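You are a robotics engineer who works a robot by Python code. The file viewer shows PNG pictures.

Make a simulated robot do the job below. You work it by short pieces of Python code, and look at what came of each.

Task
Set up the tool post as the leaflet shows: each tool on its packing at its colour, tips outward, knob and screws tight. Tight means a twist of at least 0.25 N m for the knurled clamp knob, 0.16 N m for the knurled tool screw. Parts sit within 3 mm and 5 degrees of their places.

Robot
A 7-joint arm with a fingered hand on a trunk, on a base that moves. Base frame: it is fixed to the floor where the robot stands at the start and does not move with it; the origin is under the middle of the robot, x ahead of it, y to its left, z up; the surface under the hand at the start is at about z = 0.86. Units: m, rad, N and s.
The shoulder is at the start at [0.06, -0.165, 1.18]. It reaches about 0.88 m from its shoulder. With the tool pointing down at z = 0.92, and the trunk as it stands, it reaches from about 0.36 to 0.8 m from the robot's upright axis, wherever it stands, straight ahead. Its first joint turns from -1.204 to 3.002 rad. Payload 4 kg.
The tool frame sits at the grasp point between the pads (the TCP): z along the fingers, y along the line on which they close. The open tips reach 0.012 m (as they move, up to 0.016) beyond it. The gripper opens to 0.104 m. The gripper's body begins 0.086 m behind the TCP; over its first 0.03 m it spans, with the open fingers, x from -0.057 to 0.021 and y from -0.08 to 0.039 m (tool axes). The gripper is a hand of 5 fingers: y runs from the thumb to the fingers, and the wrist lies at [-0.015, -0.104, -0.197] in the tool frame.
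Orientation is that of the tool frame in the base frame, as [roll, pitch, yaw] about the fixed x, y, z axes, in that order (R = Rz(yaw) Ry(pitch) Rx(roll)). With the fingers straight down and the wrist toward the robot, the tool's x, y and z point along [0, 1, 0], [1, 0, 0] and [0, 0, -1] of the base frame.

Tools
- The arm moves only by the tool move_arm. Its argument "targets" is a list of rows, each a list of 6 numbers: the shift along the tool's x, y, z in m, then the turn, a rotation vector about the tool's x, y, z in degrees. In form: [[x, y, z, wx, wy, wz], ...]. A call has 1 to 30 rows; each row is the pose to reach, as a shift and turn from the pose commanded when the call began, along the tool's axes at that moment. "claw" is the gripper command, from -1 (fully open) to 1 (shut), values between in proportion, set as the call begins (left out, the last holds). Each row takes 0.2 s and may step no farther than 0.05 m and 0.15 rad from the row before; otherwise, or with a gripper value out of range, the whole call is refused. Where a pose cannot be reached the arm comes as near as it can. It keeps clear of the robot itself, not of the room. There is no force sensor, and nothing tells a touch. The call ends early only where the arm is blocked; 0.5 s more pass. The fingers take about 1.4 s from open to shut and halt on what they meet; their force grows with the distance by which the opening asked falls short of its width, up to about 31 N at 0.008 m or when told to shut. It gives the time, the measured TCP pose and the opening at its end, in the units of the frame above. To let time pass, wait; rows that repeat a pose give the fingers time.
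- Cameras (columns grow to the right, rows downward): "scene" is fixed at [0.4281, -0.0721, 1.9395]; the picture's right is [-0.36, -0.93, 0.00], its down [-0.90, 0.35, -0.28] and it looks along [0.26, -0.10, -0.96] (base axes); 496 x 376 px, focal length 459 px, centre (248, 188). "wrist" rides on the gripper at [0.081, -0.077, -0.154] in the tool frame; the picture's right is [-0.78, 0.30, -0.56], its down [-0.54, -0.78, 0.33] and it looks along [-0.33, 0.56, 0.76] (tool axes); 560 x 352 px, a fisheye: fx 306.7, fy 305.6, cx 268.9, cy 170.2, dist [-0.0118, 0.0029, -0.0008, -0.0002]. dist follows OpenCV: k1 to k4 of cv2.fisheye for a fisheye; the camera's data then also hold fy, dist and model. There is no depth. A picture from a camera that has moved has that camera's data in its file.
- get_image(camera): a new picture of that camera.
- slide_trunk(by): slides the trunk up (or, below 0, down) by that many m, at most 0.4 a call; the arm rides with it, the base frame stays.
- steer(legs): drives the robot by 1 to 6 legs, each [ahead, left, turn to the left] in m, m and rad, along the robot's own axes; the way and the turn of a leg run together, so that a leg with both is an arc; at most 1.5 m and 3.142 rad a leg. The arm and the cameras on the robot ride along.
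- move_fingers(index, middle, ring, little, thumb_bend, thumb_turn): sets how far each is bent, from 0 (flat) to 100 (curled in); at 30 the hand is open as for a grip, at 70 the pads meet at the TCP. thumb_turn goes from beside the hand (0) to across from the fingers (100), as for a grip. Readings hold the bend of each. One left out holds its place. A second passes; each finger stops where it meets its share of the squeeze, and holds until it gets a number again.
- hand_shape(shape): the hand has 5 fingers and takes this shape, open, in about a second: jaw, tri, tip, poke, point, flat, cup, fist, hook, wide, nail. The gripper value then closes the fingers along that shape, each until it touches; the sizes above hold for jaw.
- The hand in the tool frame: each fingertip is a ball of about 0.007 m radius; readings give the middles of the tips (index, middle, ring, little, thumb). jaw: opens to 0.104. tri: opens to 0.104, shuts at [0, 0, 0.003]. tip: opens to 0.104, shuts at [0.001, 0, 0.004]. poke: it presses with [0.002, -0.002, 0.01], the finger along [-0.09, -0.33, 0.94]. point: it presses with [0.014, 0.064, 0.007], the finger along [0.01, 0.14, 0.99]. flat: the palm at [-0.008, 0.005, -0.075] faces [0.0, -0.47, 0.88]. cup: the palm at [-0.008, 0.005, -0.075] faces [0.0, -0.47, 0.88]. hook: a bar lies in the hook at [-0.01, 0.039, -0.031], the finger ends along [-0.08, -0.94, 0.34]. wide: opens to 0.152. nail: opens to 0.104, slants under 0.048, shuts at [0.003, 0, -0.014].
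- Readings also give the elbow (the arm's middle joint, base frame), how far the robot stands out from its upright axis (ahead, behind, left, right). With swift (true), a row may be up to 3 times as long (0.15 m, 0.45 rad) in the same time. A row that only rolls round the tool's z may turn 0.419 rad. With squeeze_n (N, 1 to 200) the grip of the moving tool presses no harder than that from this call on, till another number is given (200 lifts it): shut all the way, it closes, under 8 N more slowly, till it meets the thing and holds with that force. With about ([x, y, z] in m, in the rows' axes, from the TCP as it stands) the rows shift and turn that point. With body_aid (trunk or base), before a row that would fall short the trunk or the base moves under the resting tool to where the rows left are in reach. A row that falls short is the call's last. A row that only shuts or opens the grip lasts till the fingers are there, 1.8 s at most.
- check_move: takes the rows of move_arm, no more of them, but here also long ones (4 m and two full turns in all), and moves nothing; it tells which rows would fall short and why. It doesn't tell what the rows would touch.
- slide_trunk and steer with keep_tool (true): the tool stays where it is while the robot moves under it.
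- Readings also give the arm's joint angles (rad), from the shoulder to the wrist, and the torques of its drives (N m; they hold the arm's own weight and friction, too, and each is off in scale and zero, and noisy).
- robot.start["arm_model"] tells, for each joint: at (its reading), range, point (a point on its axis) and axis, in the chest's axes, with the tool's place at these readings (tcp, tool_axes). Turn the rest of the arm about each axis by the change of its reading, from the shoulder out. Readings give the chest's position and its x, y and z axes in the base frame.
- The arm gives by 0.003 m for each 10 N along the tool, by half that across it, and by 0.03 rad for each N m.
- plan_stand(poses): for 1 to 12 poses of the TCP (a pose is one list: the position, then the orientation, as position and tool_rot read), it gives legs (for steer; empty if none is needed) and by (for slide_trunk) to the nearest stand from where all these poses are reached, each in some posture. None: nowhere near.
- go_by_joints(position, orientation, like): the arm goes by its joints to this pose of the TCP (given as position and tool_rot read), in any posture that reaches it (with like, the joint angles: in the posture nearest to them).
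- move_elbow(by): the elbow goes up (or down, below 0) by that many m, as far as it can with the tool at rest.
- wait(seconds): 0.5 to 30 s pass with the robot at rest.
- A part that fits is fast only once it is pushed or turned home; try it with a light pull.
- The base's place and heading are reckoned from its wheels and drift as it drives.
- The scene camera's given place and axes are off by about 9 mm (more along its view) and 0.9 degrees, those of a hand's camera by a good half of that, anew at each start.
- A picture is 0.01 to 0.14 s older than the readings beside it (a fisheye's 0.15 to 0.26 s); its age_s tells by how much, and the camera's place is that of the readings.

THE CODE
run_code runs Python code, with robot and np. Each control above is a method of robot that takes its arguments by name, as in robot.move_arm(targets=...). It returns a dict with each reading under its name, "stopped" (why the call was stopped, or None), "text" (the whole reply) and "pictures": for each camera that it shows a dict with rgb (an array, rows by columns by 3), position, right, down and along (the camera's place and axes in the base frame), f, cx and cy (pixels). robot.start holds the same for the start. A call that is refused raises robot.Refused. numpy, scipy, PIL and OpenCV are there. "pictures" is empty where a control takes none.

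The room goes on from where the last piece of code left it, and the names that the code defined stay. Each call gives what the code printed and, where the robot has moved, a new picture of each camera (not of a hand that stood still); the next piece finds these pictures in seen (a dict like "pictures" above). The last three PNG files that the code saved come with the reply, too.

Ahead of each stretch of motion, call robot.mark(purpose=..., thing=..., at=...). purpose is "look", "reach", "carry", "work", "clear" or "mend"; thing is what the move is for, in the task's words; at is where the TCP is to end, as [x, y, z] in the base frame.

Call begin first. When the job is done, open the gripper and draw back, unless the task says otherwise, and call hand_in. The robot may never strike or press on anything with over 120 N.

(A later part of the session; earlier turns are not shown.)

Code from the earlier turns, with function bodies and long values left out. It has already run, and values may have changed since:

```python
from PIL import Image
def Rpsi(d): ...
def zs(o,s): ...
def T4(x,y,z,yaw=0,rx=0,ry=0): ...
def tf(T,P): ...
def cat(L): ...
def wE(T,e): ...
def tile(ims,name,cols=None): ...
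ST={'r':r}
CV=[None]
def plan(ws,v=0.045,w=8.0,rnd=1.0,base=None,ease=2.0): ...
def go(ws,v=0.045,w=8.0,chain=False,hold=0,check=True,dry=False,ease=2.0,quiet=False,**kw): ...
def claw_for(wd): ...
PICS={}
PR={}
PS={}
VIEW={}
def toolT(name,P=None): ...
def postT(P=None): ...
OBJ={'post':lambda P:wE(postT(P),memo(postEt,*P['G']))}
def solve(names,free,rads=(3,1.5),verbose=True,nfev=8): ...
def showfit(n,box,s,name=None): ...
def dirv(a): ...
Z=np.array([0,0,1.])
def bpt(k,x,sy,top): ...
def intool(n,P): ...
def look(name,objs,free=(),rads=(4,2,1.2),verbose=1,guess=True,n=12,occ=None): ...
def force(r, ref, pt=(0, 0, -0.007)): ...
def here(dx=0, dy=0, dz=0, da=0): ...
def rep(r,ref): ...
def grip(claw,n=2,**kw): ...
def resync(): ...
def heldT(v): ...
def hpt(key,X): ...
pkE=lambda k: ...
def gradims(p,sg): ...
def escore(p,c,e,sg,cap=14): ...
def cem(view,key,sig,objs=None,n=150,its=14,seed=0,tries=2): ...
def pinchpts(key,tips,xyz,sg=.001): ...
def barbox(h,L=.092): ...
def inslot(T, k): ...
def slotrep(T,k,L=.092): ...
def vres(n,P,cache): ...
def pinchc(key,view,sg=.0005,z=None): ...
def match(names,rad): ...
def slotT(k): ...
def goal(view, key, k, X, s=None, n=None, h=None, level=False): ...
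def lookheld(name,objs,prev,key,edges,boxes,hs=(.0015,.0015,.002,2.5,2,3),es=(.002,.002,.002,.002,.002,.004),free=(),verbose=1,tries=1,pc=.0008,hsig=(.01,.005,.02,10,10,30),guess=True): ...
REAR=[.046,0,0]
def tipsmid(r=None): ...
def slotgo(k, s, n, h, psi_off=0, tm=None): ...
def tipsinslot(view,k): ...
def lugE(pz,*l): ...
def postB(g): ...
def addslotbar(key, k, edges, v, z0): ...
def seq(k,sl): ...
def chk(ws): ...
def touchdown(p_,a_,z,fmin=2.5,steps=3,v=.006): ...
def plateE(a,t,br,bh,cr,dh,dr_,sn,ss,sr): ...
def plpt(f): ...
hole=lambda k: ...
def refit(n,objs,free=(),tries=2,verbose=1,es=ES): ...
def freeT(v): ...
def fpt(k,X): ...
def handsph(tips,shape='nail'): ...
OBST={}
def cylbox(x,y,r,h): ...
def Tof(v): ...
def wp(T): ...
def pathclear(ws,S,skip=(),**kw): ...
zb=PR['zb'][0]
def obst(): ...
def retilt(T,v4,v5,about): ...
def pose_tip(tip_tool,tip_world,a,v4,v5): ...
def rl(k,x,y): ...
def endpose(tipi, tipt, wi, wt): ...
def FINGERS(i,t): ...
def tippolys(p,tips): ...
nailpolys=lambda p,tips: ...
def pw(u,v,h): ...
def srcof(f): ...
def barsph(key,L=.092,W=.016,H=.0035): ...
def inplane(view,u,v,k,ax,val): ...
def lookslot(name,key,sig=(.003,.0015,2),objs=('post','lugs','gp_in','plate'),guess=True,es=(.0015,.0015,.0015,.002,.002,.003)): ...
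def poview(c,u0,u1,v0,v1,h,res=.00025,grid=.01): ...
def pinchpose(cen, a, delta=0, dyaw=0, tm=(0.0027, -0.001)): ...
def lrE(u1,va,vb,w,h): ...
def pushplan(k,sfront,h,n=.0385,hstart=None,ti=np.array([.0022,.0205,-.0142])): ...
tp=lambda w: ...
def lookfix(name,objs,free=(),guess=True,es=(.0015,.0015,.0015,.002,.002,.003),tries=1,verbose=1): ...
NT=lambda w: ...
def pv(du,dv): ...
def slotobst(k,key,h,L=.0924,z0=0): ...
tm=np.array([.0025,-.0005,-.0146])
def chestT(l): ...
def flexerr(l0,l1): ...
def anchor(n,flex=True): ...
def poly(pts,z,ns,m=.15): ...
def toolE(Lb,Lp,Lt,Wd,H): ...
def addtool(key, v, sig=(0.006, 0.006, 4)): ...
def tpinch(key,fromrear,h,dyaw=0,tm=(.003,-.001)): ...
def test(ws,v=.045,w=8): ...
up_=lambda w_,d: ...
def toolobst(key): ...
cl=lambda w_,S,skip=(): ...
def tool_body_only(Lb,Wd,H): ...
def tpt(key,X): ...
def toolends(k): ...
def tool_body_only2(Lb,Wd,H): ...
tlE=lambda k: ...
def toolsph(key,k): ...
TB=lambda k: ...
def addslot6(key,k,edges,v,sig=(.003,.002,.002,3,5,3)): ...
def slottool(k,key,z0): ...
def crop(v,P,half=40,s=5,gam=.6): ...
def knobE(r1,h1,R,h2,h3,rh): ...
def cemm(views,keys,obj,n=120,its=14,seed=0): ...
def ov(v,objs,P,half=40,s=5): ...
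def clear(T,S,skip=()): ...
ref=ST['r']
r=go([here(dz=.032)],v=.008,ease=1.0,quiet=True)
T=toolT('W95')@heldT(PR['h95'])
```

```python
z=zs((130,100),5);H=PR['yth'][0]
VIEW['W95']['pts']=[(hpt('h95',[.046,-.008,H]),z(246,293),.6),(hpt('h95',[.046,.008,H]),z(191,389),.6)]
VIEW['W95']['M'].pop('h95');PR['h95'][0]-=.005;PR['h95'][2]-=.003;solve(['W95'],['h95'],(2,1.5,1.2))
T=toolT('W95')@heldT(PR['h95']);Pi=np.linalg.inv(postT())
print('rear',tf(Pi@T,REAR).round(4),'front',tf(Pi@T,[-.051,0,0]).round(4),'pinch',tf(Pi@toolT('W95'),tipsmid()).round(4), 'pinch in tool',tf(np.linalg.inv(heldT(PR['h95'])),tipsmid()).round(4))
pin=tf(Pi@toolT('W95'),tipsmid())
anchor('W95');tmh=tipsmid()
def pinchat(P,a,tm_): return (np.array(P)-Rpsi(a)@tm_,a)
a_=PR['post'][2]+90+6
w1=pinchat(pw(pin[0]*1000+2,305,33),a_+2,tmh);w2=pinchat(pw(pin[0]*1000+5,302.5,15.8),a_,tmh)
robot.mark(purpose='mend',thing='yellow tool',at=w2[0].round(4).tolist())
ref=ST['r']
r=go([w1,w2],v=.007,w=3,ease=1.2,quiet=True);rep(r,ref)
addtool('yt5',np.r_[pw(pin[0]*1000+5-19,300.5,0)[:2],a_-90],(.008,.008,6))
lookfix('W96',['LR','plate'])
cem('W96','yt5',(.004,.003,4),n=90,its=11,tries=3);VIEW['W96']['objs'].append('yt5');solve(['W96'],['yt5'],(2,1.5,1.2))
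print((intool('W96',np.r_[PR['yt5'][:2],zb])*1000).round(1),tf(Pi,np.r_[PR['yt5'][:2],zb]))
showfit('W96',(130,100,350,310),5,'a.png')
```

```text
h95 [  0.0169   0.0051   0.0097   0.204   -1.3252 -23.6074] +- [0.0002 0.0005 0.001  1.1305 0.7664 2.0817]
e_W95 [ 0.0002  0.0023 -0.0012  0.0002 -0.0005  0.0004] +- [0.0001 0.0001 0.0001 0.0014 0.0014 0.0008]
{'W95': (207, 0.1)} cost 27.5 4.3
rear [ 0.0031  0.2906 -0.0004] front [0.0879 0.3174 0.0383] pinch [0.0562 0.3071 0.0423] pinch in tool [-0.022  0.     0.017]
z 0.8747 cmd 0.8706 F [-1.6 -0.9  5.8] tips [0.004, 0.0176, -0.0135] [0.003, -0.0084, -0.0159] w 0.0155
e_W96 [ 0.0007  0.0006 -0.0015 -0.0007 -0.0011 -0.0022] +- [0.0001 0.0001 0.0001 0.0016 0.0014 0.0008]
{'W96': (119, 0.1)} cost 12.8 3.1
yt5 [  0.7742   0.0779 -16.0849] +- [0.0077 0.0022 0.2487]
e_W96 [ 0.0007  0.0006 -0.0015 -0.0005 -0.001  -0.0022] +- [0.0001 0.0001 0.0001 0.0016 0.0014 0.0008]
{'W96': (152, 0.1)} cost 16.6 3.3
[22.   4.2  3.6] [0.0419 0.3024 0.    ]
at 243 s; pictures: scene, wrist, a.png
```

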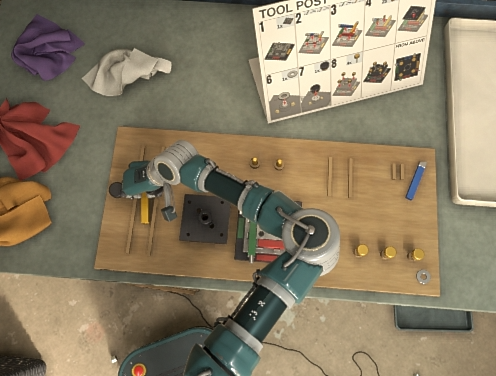

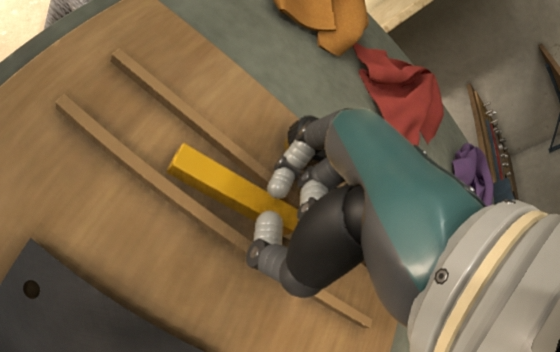

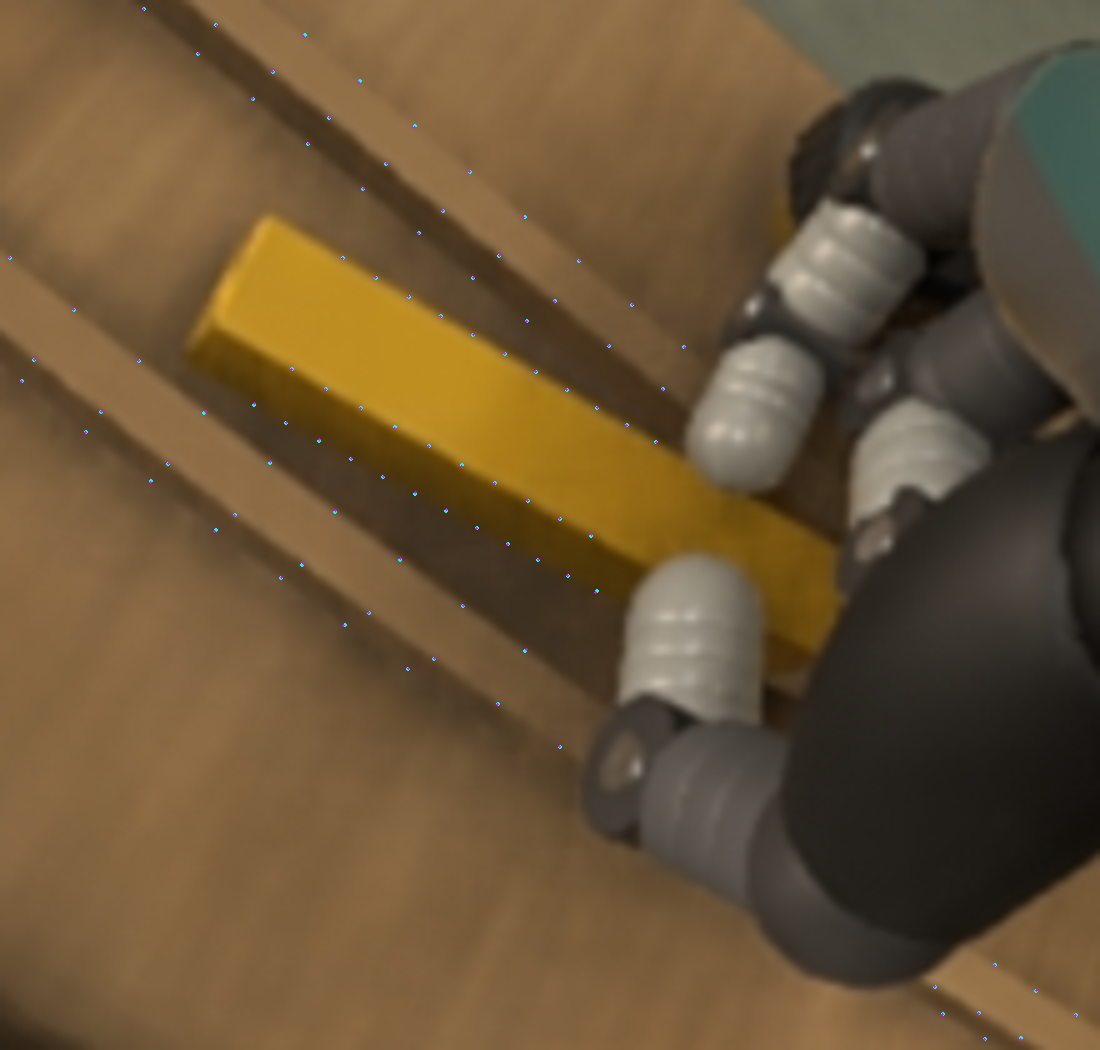

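```python
VIEW['W96']['pts']=[(tpt('yt5',[.046,-.008,H]),z(270,213),.6),(tpt('yt5',[.046,.008,H]),z(215,322),.6)]
solve(['W96'],['yt5'],(1.5,1.2));print((intool('W96',np.r_[PR['yt5'][:2],zb])*1000).round(1),PR['yt5'],CV[0])
w=tpinch('yt5',.0535,.0142,0,tm=(.0028,-.0005))
print(w)
r=go([up_(here(),.003)],v=.004,ease=0,hold=1,check=False,quiet=True,claw=claw_for(.023),squeeze_n=200)
ref=r;rep(r,ref)
r=go([up_(w,.004),w],v=[.006,.003],ease=1,quiet=True);rep(r,ref)
lookfix('W97',['LR','plate']);addtool('yt6',PR['yt5'],(.003,.003,3));OBJ['yt6']=lambda P:cat([wE(T4(*P['yt6'][:2],P['zb'][0],P['yt6'][2]+180),e) for e in(tlE('y')(P),toolends('y'))])
VIEW['W97']['objs'].append('yt6');solve(['W97'],['yt6'],(2,1.5,1.2))
print((intool('W97',np.r_[PR['yt6'][:2],zb])*1000).round(1))
showfit('W97',(130,100,350,310),5,'a.png')
```

```text
yt5 [  0.7738   0.078  -16.1512] +- [0.0003 0.0001 0.2253]
e_W96 [ 0.0007  0.0006 -0.0015 -0.0005 -0.001  -0.0022] +- [0.0001 0.0001 0.0001 0.0016 0.0014 0.0008]
{'W96': (156, 0.1)} cost 17.0 3.3
[22.5  4.2  3.6] [  0.7738   0.078  -16.1512] [ 0.7935  0.0643  0.8706 70.733   0.      0.    ]
(array([0.7838, 0.0756, 0.8692]), np.float64(73.84884679108438))
z 0.871 cmd 0.8736 F [-0. -0. -0.] tips [0.0044, 0.02, -0.0149] [0.0027, -0.0126, -0.0157] w 0.0196
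z 0.8723 cmd 0.8692 F [-0.7 -0.9  3.6] tips [0.0043, 0.02, -0.0149] [0.0034, -0.0123, -0.0151] w 0.0219
e_W97 [ 0.0007  0.0033 -0.0021 -0.0007 -0.     -0.0006] +- [0.0001 0.0001 0.0002 0.0016 0.0016 0.0008]
{'W97': (117, 0.1)} cost 16.7 7.2
yt6 [  0.7737   0.0774 -17.341 ] +- [0.0002 0.0002 0.6035]
e_W97 [ 0.0007  0.0033 -0.0021 -0.0007 -0.     -0.0007] +- [0.0001 0.0001 0.0002 0.0016 0.0016 0.0008]
{'W97': (128, 0.1)} cost 17.5 7.4
[10.4 -4.3  0.6]
at 245 s; pictures: scene, wrist, a.png
```

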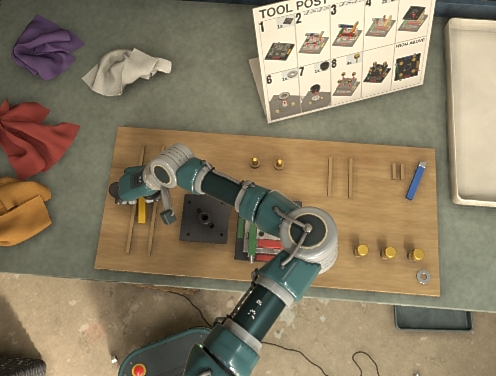

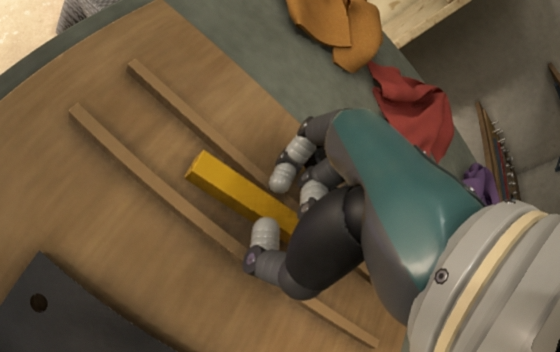

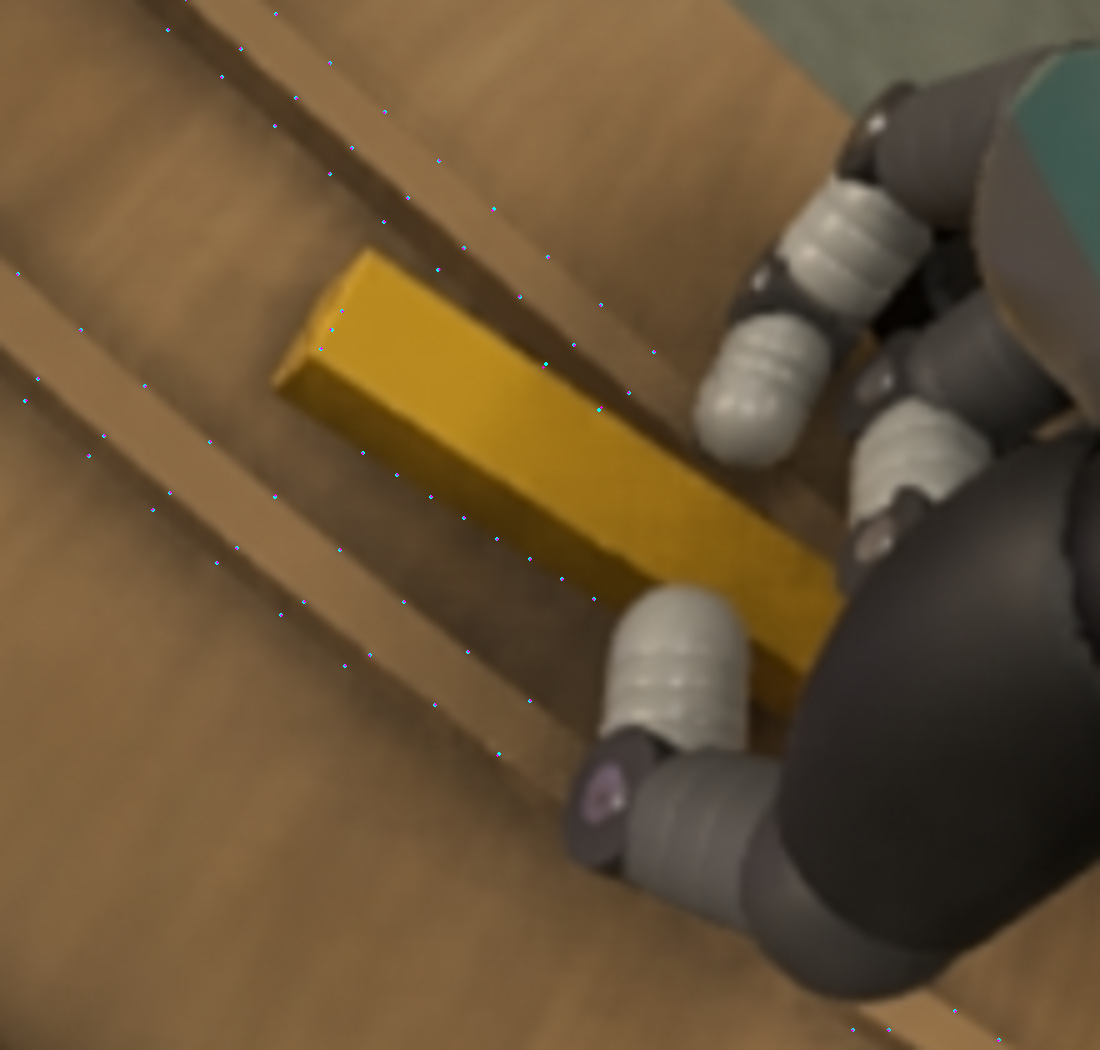

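```python
PS['yt6']=(PR['yt5'].copy(),np.array([.006,.006,5]));PR['yt6'][:]=PR['yt5']+[0,.004,0]
print(cem('W97','yt6',(.002,.004,3),n=90,its=11,tries=3));VIEW['W97']['M'].pop('yt6')
VIEW['W97']['pts']=[(tpt('yt6',[.046,-.008,H]),z(372,247),.6),(tpt('yt6',[.046,.008,H]),z(312,352),.6)]
solve(['W97'],['yt6'],(2,1.5,1.2))
print((intool('W97',np.r_[PR['yt6'][:2],zb])*1000).round(1),tf(Pi,np.r_[PR['yt6'][:2],zb]),wp(toolT('W97')),ST['r']['fingertips'],ST['r']['bend'])
showfit('W97',(130,100,350,310),5,'a.png')
```

```text
(np.float64(31.49871770318206), array([  0.7742,   0.0843, -17.3817]))
yt6 [  0.7744   0.0841 -17.5228] +- [0.0002 0.0001 0.2765]
e_W97 [ 0.0007  0.0033 -0.0021 -0.0006 -0.0001 -0.0006] +- [0.0001 0.0001 0.0002 0.0016 0.0016 0.0008]
{'W97': (153, 0.1)} cost 23.7 8.2
[11.6  2.3  0.6] [0.0395 0.308  0.    ] (array([0.7849, 0.0787, 0.8701]), np.float64(73.85249535495112), np.float64(-0.32348577224715463), np.float64(-0.0953415776356556)) [[0.0043, 0.02, -0.0149], [-0.0092, -0.0018, -0.0596], [-0.0254, -0.0043, -0.066], [-0.0375, -0.0059, -0.0696], [0.0034, -0.0123, -0.0151]] [71.0, 100.0, 100.0, 100.0, 50.0, 100.0]
at 245 s; pictures: a.png
```

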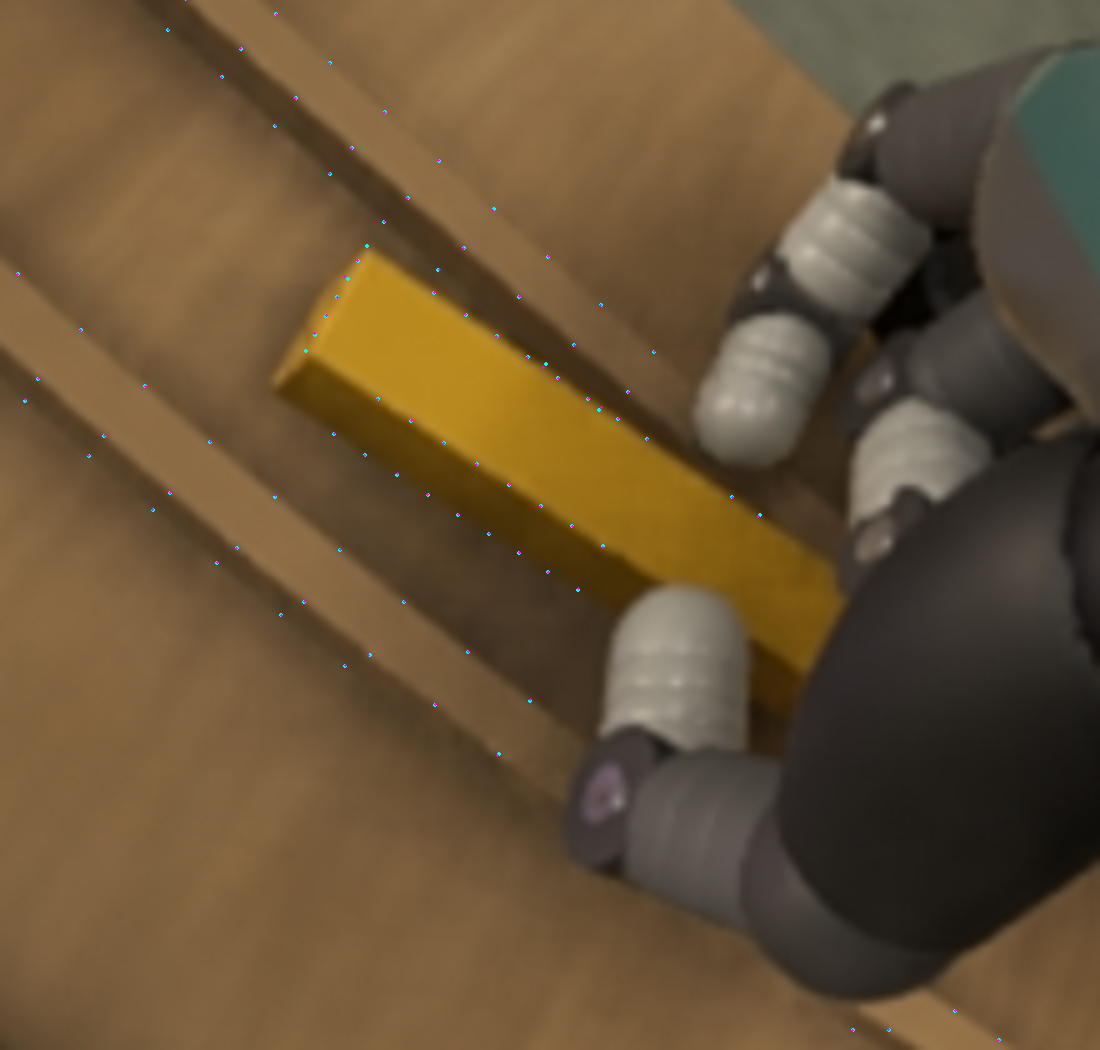

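```python
r=go([here(dy=-.007,dz=.0006)],v=.003,ease=0,check=False,quiet=True);rep(r,ref)
r=go([here(dz=.0005)],v=.003,ease=0,hold=2,check=False,quiet=True,claw=1,squeeze_n=18);rep(r,ref)
look('W98',[],guess=True)
robot.mark(purpose='carry',thing='yellow tool',at=slotgo('y',.038,.037,.02,tm=tm)[0].round(4).tolist())
r=go([here(dz=.024)],v=.007,ease=1.0,quiet=True);rep(r,ref)
tlE0=tlE;tlE=lambda k:((lambda P:cat([tlE0('y')(P),toolends('y')])) if k=='y' else tlE0(k))
lookheld('W99',['LR','plate'],[.0115,.003,.002,0,0,-6],'h99',tlE('y'),TB('y'),hs=(.0015,.002,.002,3,3,7),es=(.002,.002,.002,.002,.002,.002),tries=3,guess=True)
T=toolT('W99')@heldT(PR['h99']);print('rear over board',(tf(T,REAR)[2]-zb)*1000,'pinch in tool',tf(np.linalg.inv(heldT(PR['h99'])),tipsmid()).round(4))
tile([Image.fromarray(PICS['W98']['rgb']).crop((150,120,330,300)).resize((720,720),Image.LANCZOS),showfit('W99',(150,120,330,300),4)],'a.png')
```

```text
z 0.8727 cmd 0.8698 F [2.4 5.5 8.1] tips [0.0043, 0.022, -0.0136] [0.0034, -0.0115, -0.0148] w 0.0249
z 0.87 cmd 0.8703 F [1.5 2.1 6.3] tips [0.0031, 0.0166, -0.0159] [0.0025, -0.0112, -0.0163] w 0.0196
z 0.8911 cmd 0.8943 F [-0.   0.1 -1.9] tips [0.0032, 0.0159, -0.0129] [0.0026, -0.0107, -0.0164] w 0.0152
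h99 [ 0.0101  0.0039 -0.0008  5.7776 -0.7368 -6.6861] +- [0.0005 0.0006 0.0011 1.3208 0.692  2.3521]
e_W99 [ 0.      0.0012 -0.0022 -0.0005 -0.      0.0006] +- [0.0001 0.0001 0.0002 0.0017 0.0015 0.0009]
{'W99': (144, 0.19)} cost 22.9 3.4
rear over board 14.827284009052644 pinch in tool [-0.0089  0.0004  0.0129]
at 249 s; pictures: scene, wrist, a.png
```

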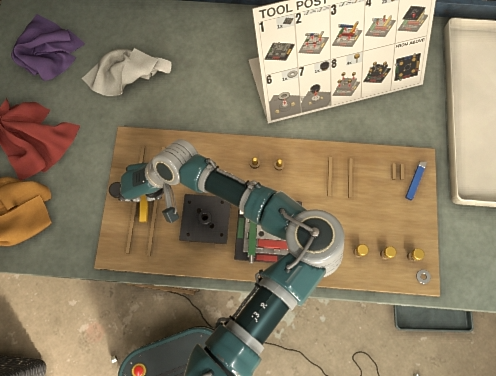

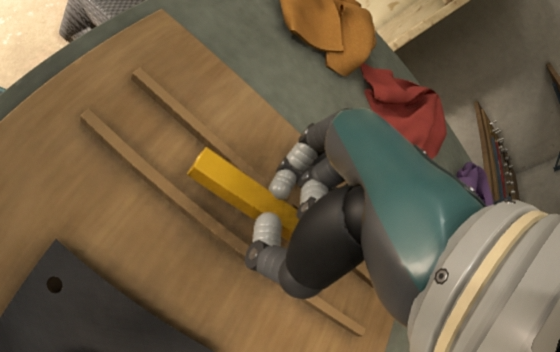

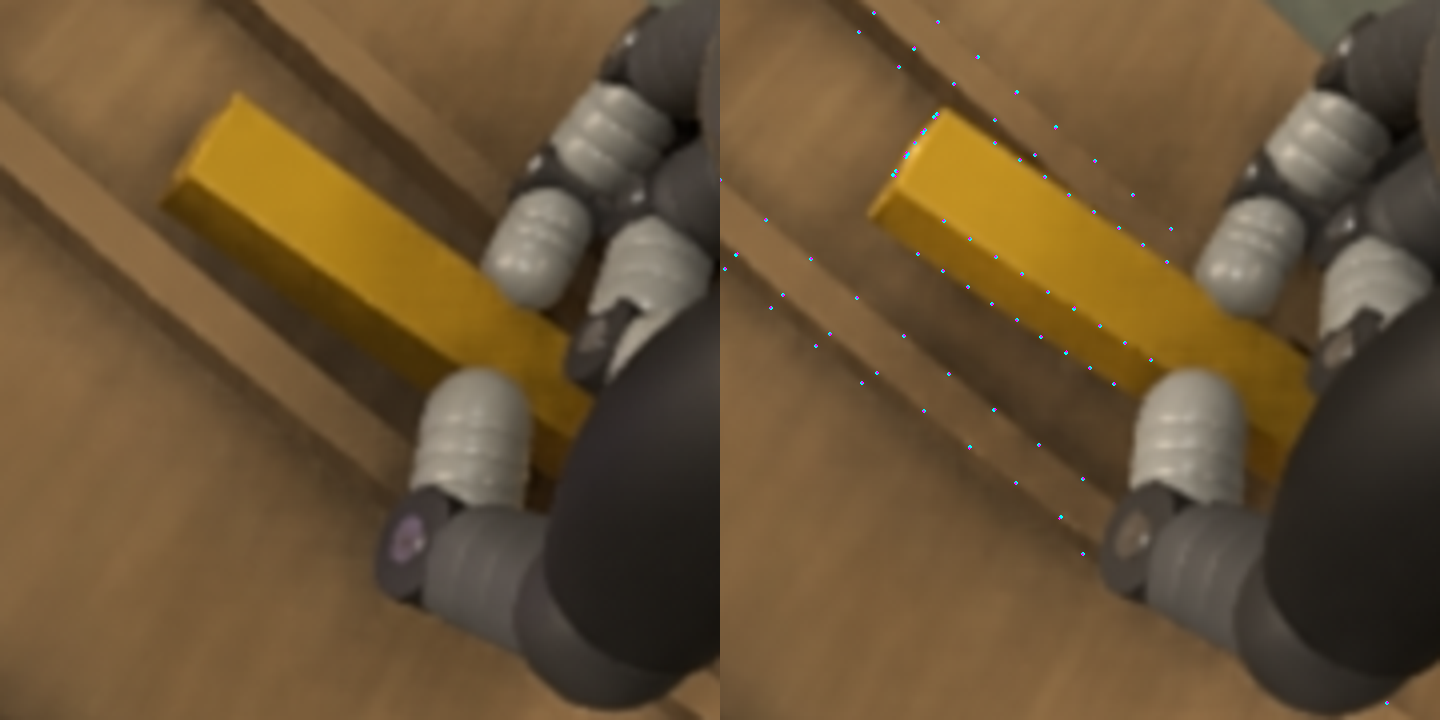

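```python
OBST.pop('yt')
S=np.r_[handsph(ST['r']['fingertips']),toolsph('h99','y')]
anchor('W99')
g1=goal('W99','h99','y',REAR,s=-.013,n=.043,h=.021);g1=(g1[0],g1[1],0,0)
hz=g1[0][2];print(g1,CV[0])
ws=[(CV[0][:3]+Z*.014,CV[0][3],0,0),(np.r_[pw(90,230,0)[:2],hz+.006],74,0,0),(np.r_[pw(105,20,0)[:2],hz+.016],72,0,0),(np.r_[pw(78,-47,0)[:2],hz+.008],g1[1],0,0),g1]
pathclear(ws,S)
def minclear(ws,S,skip=()):
    b,out=plan(ws,v=.004,w=2,base=CV[0]);return min(clear(Tof(v_),S,skip)[0][0] for v_ in out[3:])
if minclear(ws,S)>.004:
    r=go(ws,v=[.012,.035,.038,.028,.016],w=8.3,ease=2.5)
    F3=['post','lugs','bp_in','gt_in','rt_in']
    lookheld('W100',F3,'h99','h100',tlE('y'),TB('y'),hs=(.001,.001,.001,3,2,4),es=(.002,.002,.002,.002,.002,.003),guess=False,hsig=(.002,.001,.002,4,3,5),tries=2)
    T=toolT('W100')@heldT(PR['h100']);slotrep(T,'y');print(tipsinslot('W100','y'))
    showfit('W100',(90,50,350,290),5,'a.png')
```

```text
(array([ 0.6267, -0.2375,  0.921 ]), np.float64(70.48406151532896), 0, 0) [ 0.7785  0.0668  0.8894 73.8861  0.2294  0.1234]
{'post': (np.float64(6.2), 0.88, 141), 'railR': (np.float64(10.1), 0.0, 143), 'rt': (np.float64(15.3), 0.99, 141), 'yp': (np.float64(15.8), 0.99, 141)}
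t 252.8 pose [0.6248, -0.2372, 0.9218, 70.3707, 0.435, -0.0573] w 0.0152 stopped None | err mm [-1.9  0.3  0.8] [-0.11  0.44 -0.06]
   q [1.389, 1.742, -1.621, 1.557, 2.258, -1.299, -1.595] tau [6.28, 1.78, 7.89, 1.25, 0.69, -0.12, -0.08] tips [0.0032, 0.0159, -0.0129] [0.0026, -0.0107, -0.0164] chest z 1.1867
h100 [ 0.0101  0.0036 -0.0006  3.8656 -1.1251 -6.1224] +- [0.0004 0.0005 0.0008 0.9629 0.6925 1.7653]
e_W100 [-0.0022 -0.0004 -0.0005  0.0015  0.0024  0.0008] +- [0.0001 0.0001 0.0002 0.0015 0.0014 0.001 ]
{'W100': (226, 0.18)} cost 70.4 4.9
rear s,n,h [-15.6  46.7  20.2] front [75.8 43.6 29.9] yaw,pitch,roll [ 1.9  6.1 -0.6]
[[35.7 32.2 37.2]
 [39.  58.5 41. ]]
at 253 s; pictures: scene, wrist, a.png
```

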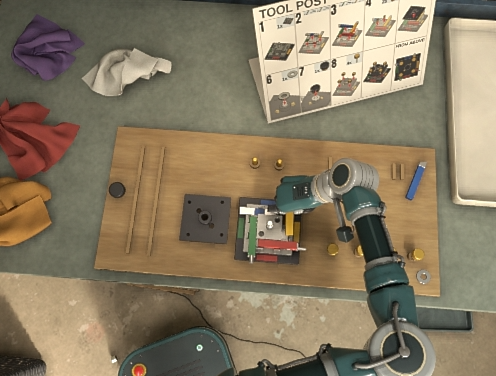

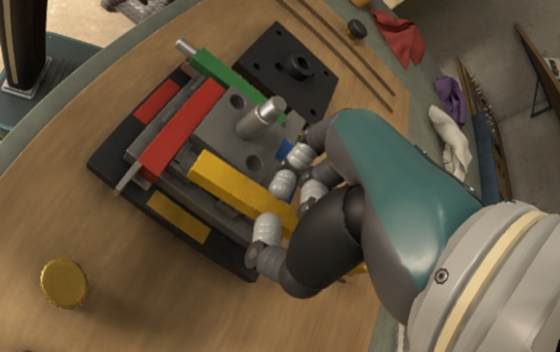

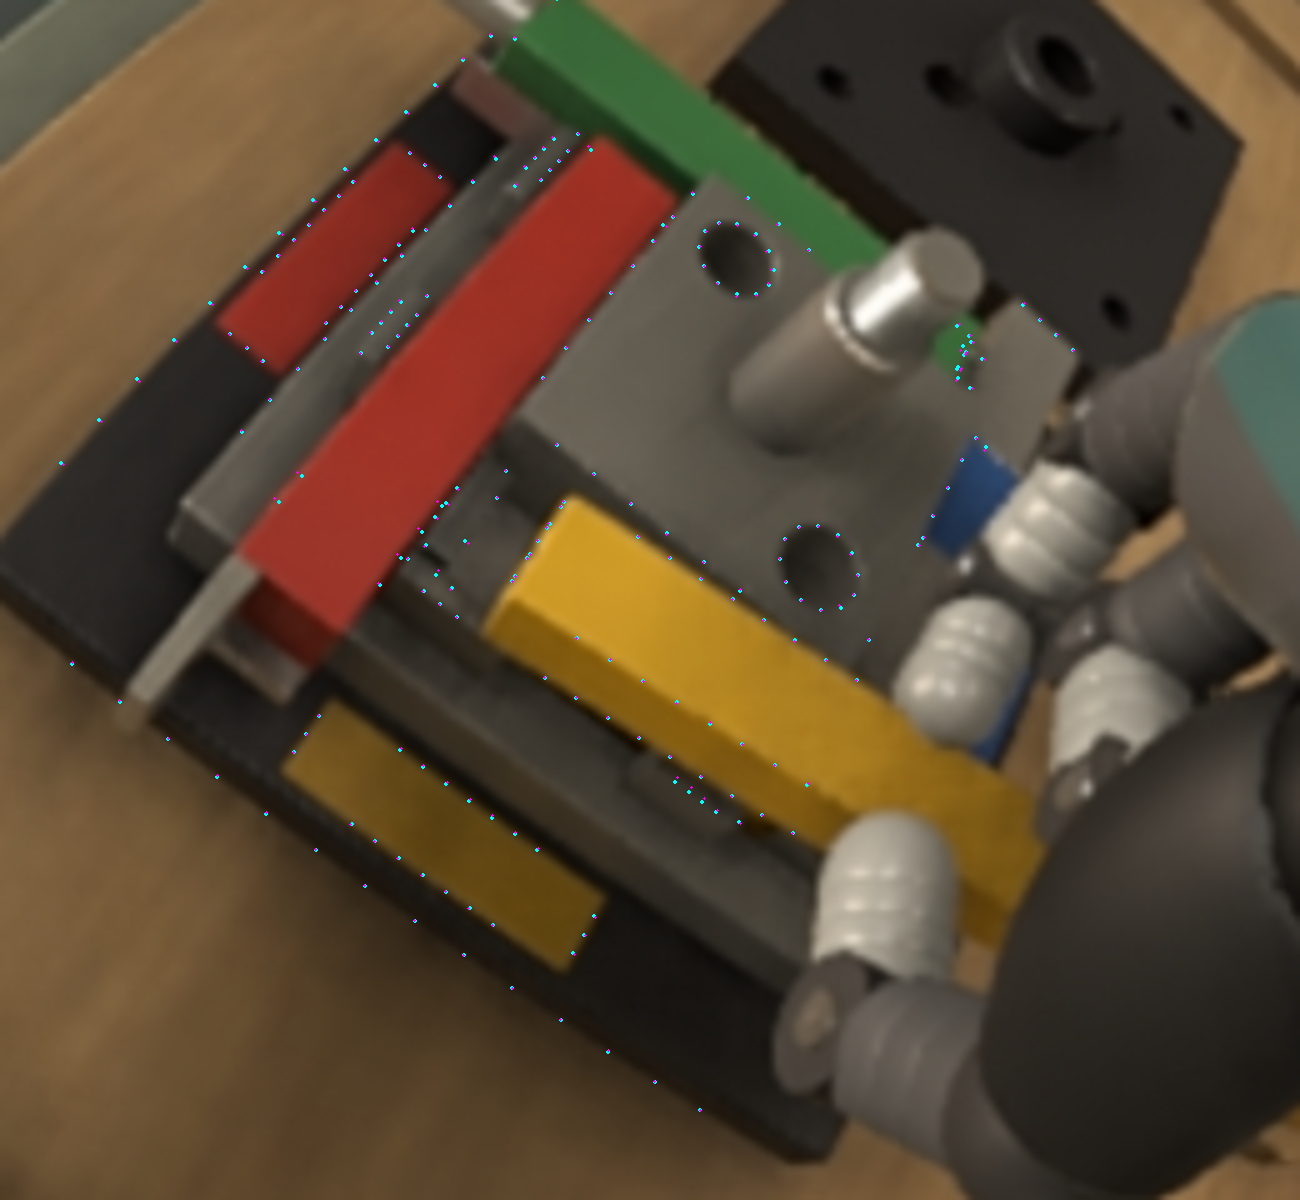

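```python
anchor('W100')
g=goal('W100','h100','y',REAR,s=-.0125,n=.0378,h=.0135);g=(g[0],g[1],0,0)
r=go([(g[0]+Z*.005,)+g[1:],g],v=.006,w=3,ease=1.2)
lookheld('W101',F3,'h100','h101',tlE('y'),TB('y'),hs=None,es=(.0015,.0015,.0015,.002,.002,.003),guess=True,hsig=(.001,.001,.001,2,2,2))
T=toolT('W101')@heldT(PR['h101']);slotrep(T,'y');print(tipsinslot('W101','y'))
showfit('W101',(130,90,350,290),5,'a.png')
```

```text
t 254.0 pose [0.6296, -0.2317, 0.9145, 68.5373, -0.1485, 0.1146] w 0.0152 stopped None | err mm [0.4 1.4 1.2] [-0.   -0.15  0.11]
   q [1.379, 1.74, -1.635, 1.571, 2.272, -1.251, -1.574] tau [5.89, 1.95, 7.39, 1.63, 0.72, 0.06, -0.12] tips [0.0032, 0.0159, -0.0129] [0.0026, -0.0107, -0.0164] chest z 1.1869
h101 [ 0.01    0.0039 -0.0004  3.7353 -1.5669 -6.0597] +- [0.0003 0.0004 0.0007 0.734  0.6611 1.2822]
e_W101 [-0.0007 -0.0009  0.0003  0.0016  0.0022  0.0001] +- [0.0001 0.0001 0.0002 0.0015 0.0014 0.001 ]
{'W101': (232, 0.17)} cost 75.3 2.7
rear s,n,h [-14.1  38.3  14. ] front [77.4 38.2 23.3] yaw,pitch,roll [ 0.1  5.8 -1.5]
[[37.7 25.8 31.2]
 [40.1 52.3 34.7]]
at 254 s; pictures: scene, wrist, a.png
```

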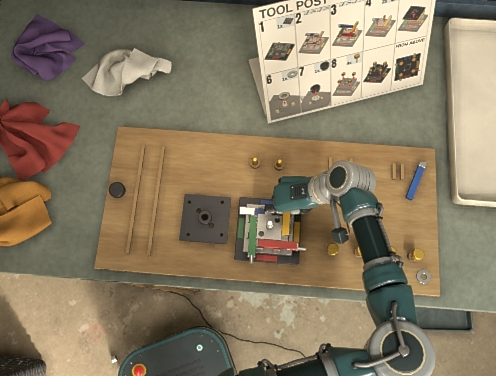

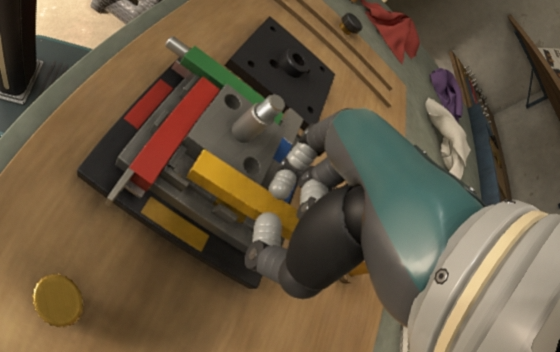

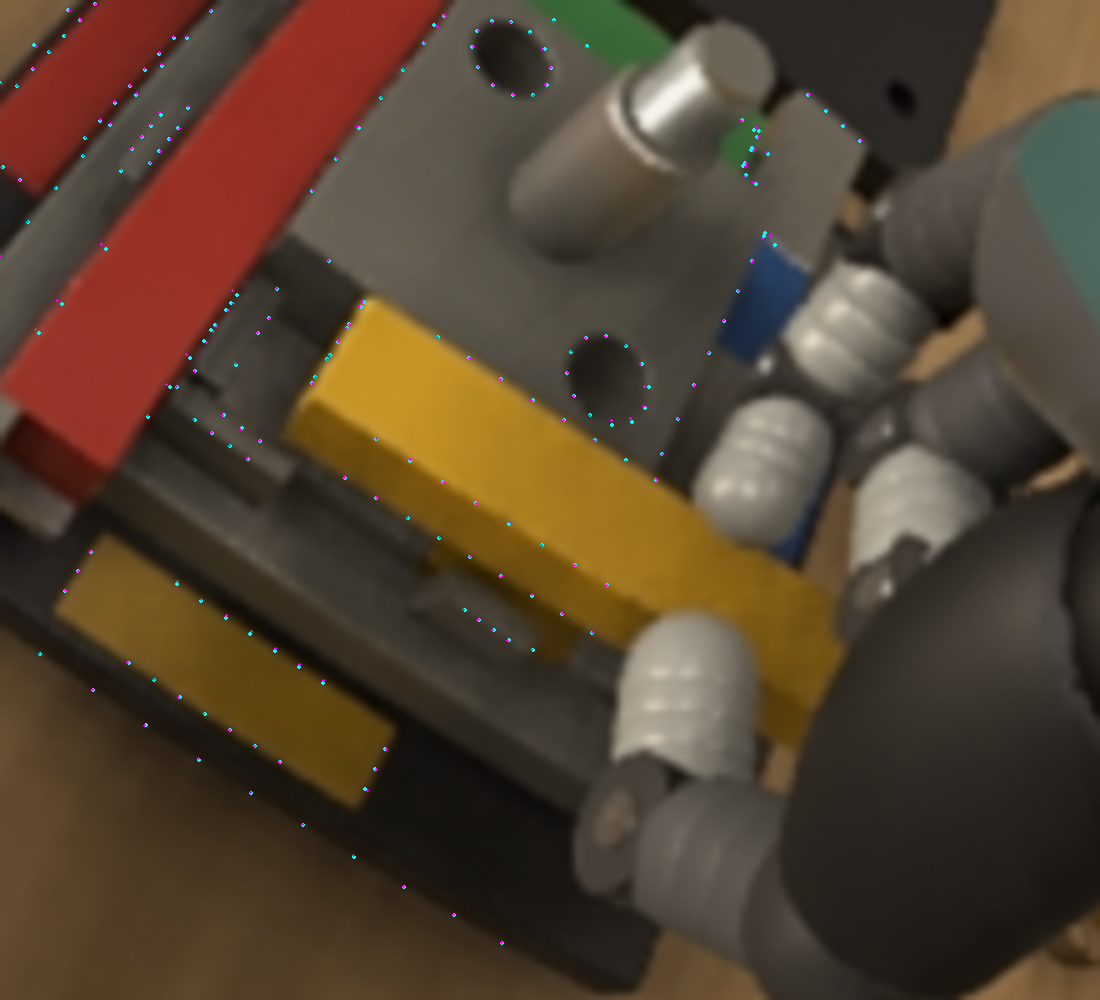

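```python
ref=ST['r']
r=go([here(dx=-.0008,dy=.001,dz=-.002),here(dx=-.0008,dy=.001,dz=-.0103)],v=.004,ease=1.0,quiet=True);rep(r,ref)
lookheld('W102',F3,'h101','h102',tlE('y'),TB('y'),hs=(.0005,.0005,.0007,1,1,2),es=(.0015,.0015,.0015,.002,.002,.003),guess=True,hsig=(.001,.001,.001,2,2,3),verbose=0)
T=toolT('W102')@heldT(PR['h102']);slotrep(T,'y');print(tipsinslot('W102','y'))
M=inslot(T,'y')
if tf(M,REAR)[2]<.0085 and abs(force(r,ref)[2])<4:
    r=grip(claw_for(.026),2,squeeze_n=200)
    addslotbar('yt_in','y',tlE('y'),[.032,.037,0],lambda P:.0052)
    lookslot('W103','yt_in',objs=F3,sig=(.002,.0015,2));print(tipsinslot('W103','y'))
    showfit('W103',(130,90,350,290),5,'a.png')
else: showfit('W102',(130,90,350,290),5,'a.png')
```

```text
z 0.9047 cmd 0.903 F [ 0.7  0.4 -0.4] tips [0.0032, 0.0159, -0.0129] [0.0026, -0.0107, -0.0164] w 0.0151
rear s,n,h [-11.8  36.6   6.1] front [79.9 39.1 12.6] yaw,pitch,roll [-1.5  4.1 -1.3]
[[40.2 25.5 21.4]
 [42.5 52.  25. ]]
t 256.8 pose [0.6314, -0.2322, 0.9035, 68.5371, -0.1485, 0.2292] w 0.0267 stopped None | err mm [1.1 0.2 0.5] [-0.   -0.15  0.23]
   q [1.367, 1.723, -1.653, 1.55, 2.285, -1.232, -1.599] tau [5.98, 1.85, 6.95, 1.25, 0.56, -0.02, -0.13] tips [0.0032, 0.0214, -0.0133] [0.0019, -0.0208, -0.0142] chest z 1.1869
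yt_in [ 0.033   0.0363 -0.0816] +- [0.0002 0.0001 0.2602]
e_W103 [-0.0008 -0.0007  0.0003  0.0023  0.001  -0.0006] +- [0.0001 0.0001 0.0002 0.0013 0.0014 0.001 ]
{'W103': (231, 0.19)} cost 69.0 2.2
[[39.4 20.3 21. ]
 [43.5 62.4 21.9]]
at 257 s; pictures: scene, wrist, a.png
```

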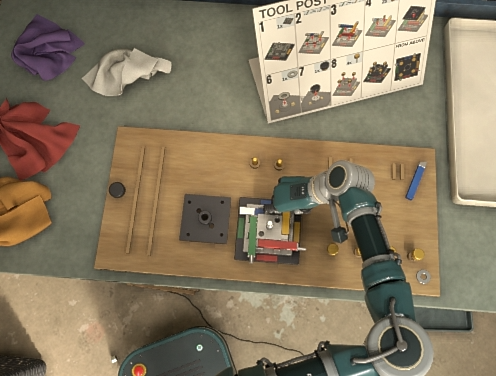

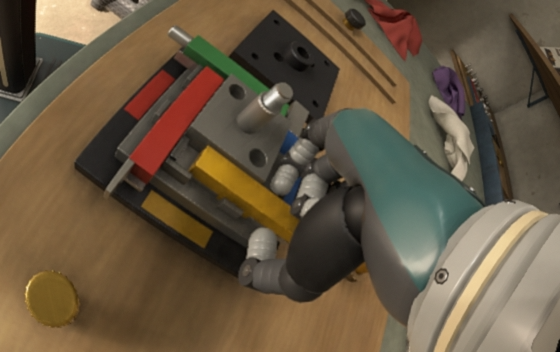

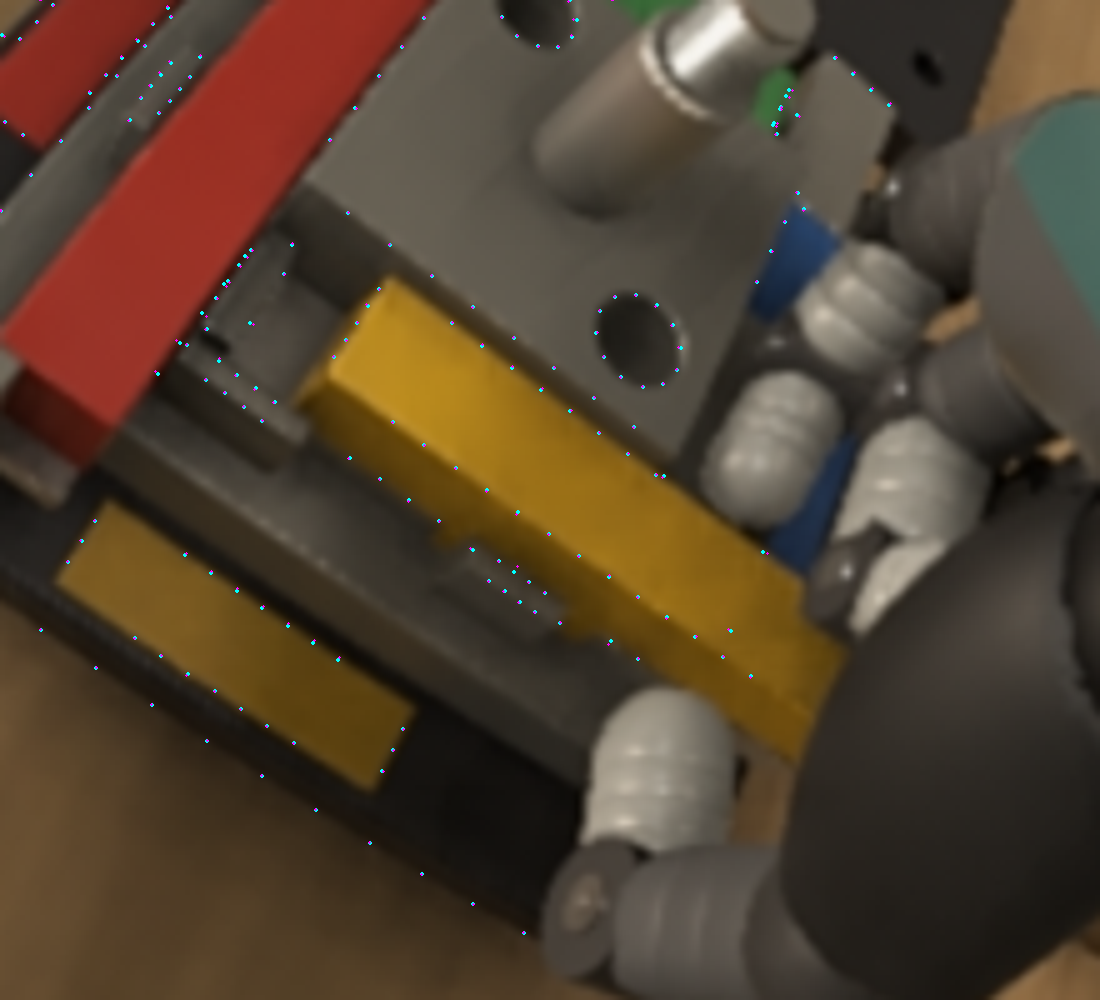

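```python
anchor('W103');S=handsph(ST['r']['fingertips']);OBST['yt']=slottool('y','yt_in',.0052)
tm=np.array([.0028,-.0005,-.0143])
ws=[slotgo('y',.060,.0368,.0215,tm=tm),slotgo('y',.071,.0368,.0145,tm=tm)]
pathclear(ws,S)
robot.mark(purpose='work',thing='yellow tool',at=slotgo('y',.0618,.0368,.0145,tm=tm)[0].round(4).tolist())
r=go(ws,v=[.01,.007],ease=1.2,quiet=True);ref=r
r=grip(1,2,squeeze_n=10)
lookslot('W104','yt_in',objs=F3,sig=(.001,.001,1.5));print(tipsinslot('W104','y'))
```

```text
{'yt': (np.float64(1.5), 0.0, 0), 'post': (np.float64(2.1), 0.27, 0), 'bp': (np.float64(6.6), 0.18, 0), 'yp': (np.float64(7.0), 0.91, 15)}
t 260.1 pose [0.6596, -0.2404, 0.8977, 64.6989, -0.3204, -0.1146] w 0.0106 stopped None | err mm [1.1 1.5 1.9] [-0.03 -0.32 -0.11]
   q [1.356, 1.653, -1.653, 1.464, 2.302, -1.194, -1.567] tau [7.0, 0.95, 6.63, 1.33, 0.63, 0.1, -0.12] tips [0.0027, 0.0113, -0.0133] [0.002, -0.0147, -0.015] chest z 1.1869
yt_in [ 0.0325  0.0361 -0.6906] +- [0.0001 0.0001 0.1651]
e_W104 [-0.0015  0.0007 -0.0005  0.0016  0.0005 -0.001 ] +- [0.0001 0.0001 0.0001 0.0012 0.0012 0.0009]
{'W104': (293, 0.2)} cost 93.7 2.4
[[70.6 25.2 14.2]
 [71.3 51.2 15.8]]
at 260 s; pictures: scene, wrist
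```

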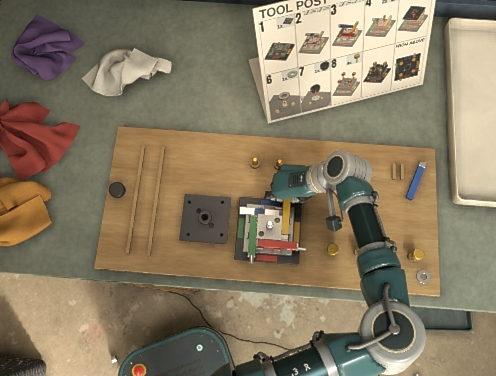

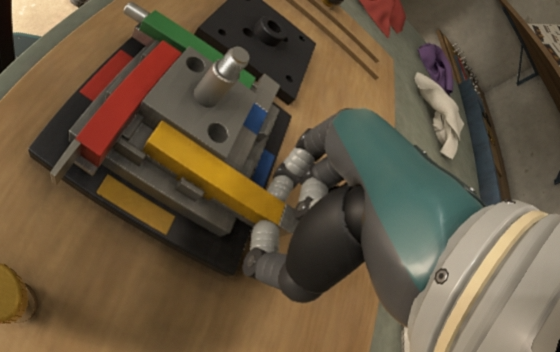

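```python
r=go([here(dx=.009,dy=-.0003)],v=.004,ease=1,quiet=True);rep(r,ref)
r=grip(claw_for(.027),2,squeeze_n=200)
PR['yt_in'][0]=.024
lookslot('W105','yt_in',objs=F3,sig=(.002,.001,1.5));print(tipsinslot('W105','y'))
showfit('W105',(40,30,330,280),5,'a.png')
```

```text
z 0.8981 cmd 0.8958 F [ 1.  -1.2  2.8] tips [0.0027, 0.0113, -0.0133] [0.002, -0.0147, -0.015] w 0.0106
t 262.9 pose [0.6498, -0.2365, 0.8962, 64.7556, 0.3204, -0.1146] w 0.0267 stopped None | err mm [-0.4  1.9  0.4] [ 0.02  0.32 -0.11]
   q [1.349, 1.681, -1.653, 1.508, 2.29, -1.178, -1.555] tau [6.92, 1.96, 6.93, 1.06, 0.57, 0.03, -0.12] tips [0.0018, 0.0211, -0.0129] [0.0024, -0.0229, -0.0149] chest z 1.1869
yt_in [ 0.0233  0.0362 -0.603 ] +- [0.0001 0.0001 0.1434]
e_W105 [-0.0011 -0.0006  0.0001  0.0011  0.0012 -0.002 ] +- [0.0001 0.0001 0.0001 0.0012 0.0012 0.0009]
{'W105': (288, 0.2)} cost 84.0 2.4
[[61.6 15.6 12.3]
 [61.  59.6 14.5]]
at 263 s; pictures: scene, wrist, a.png
```

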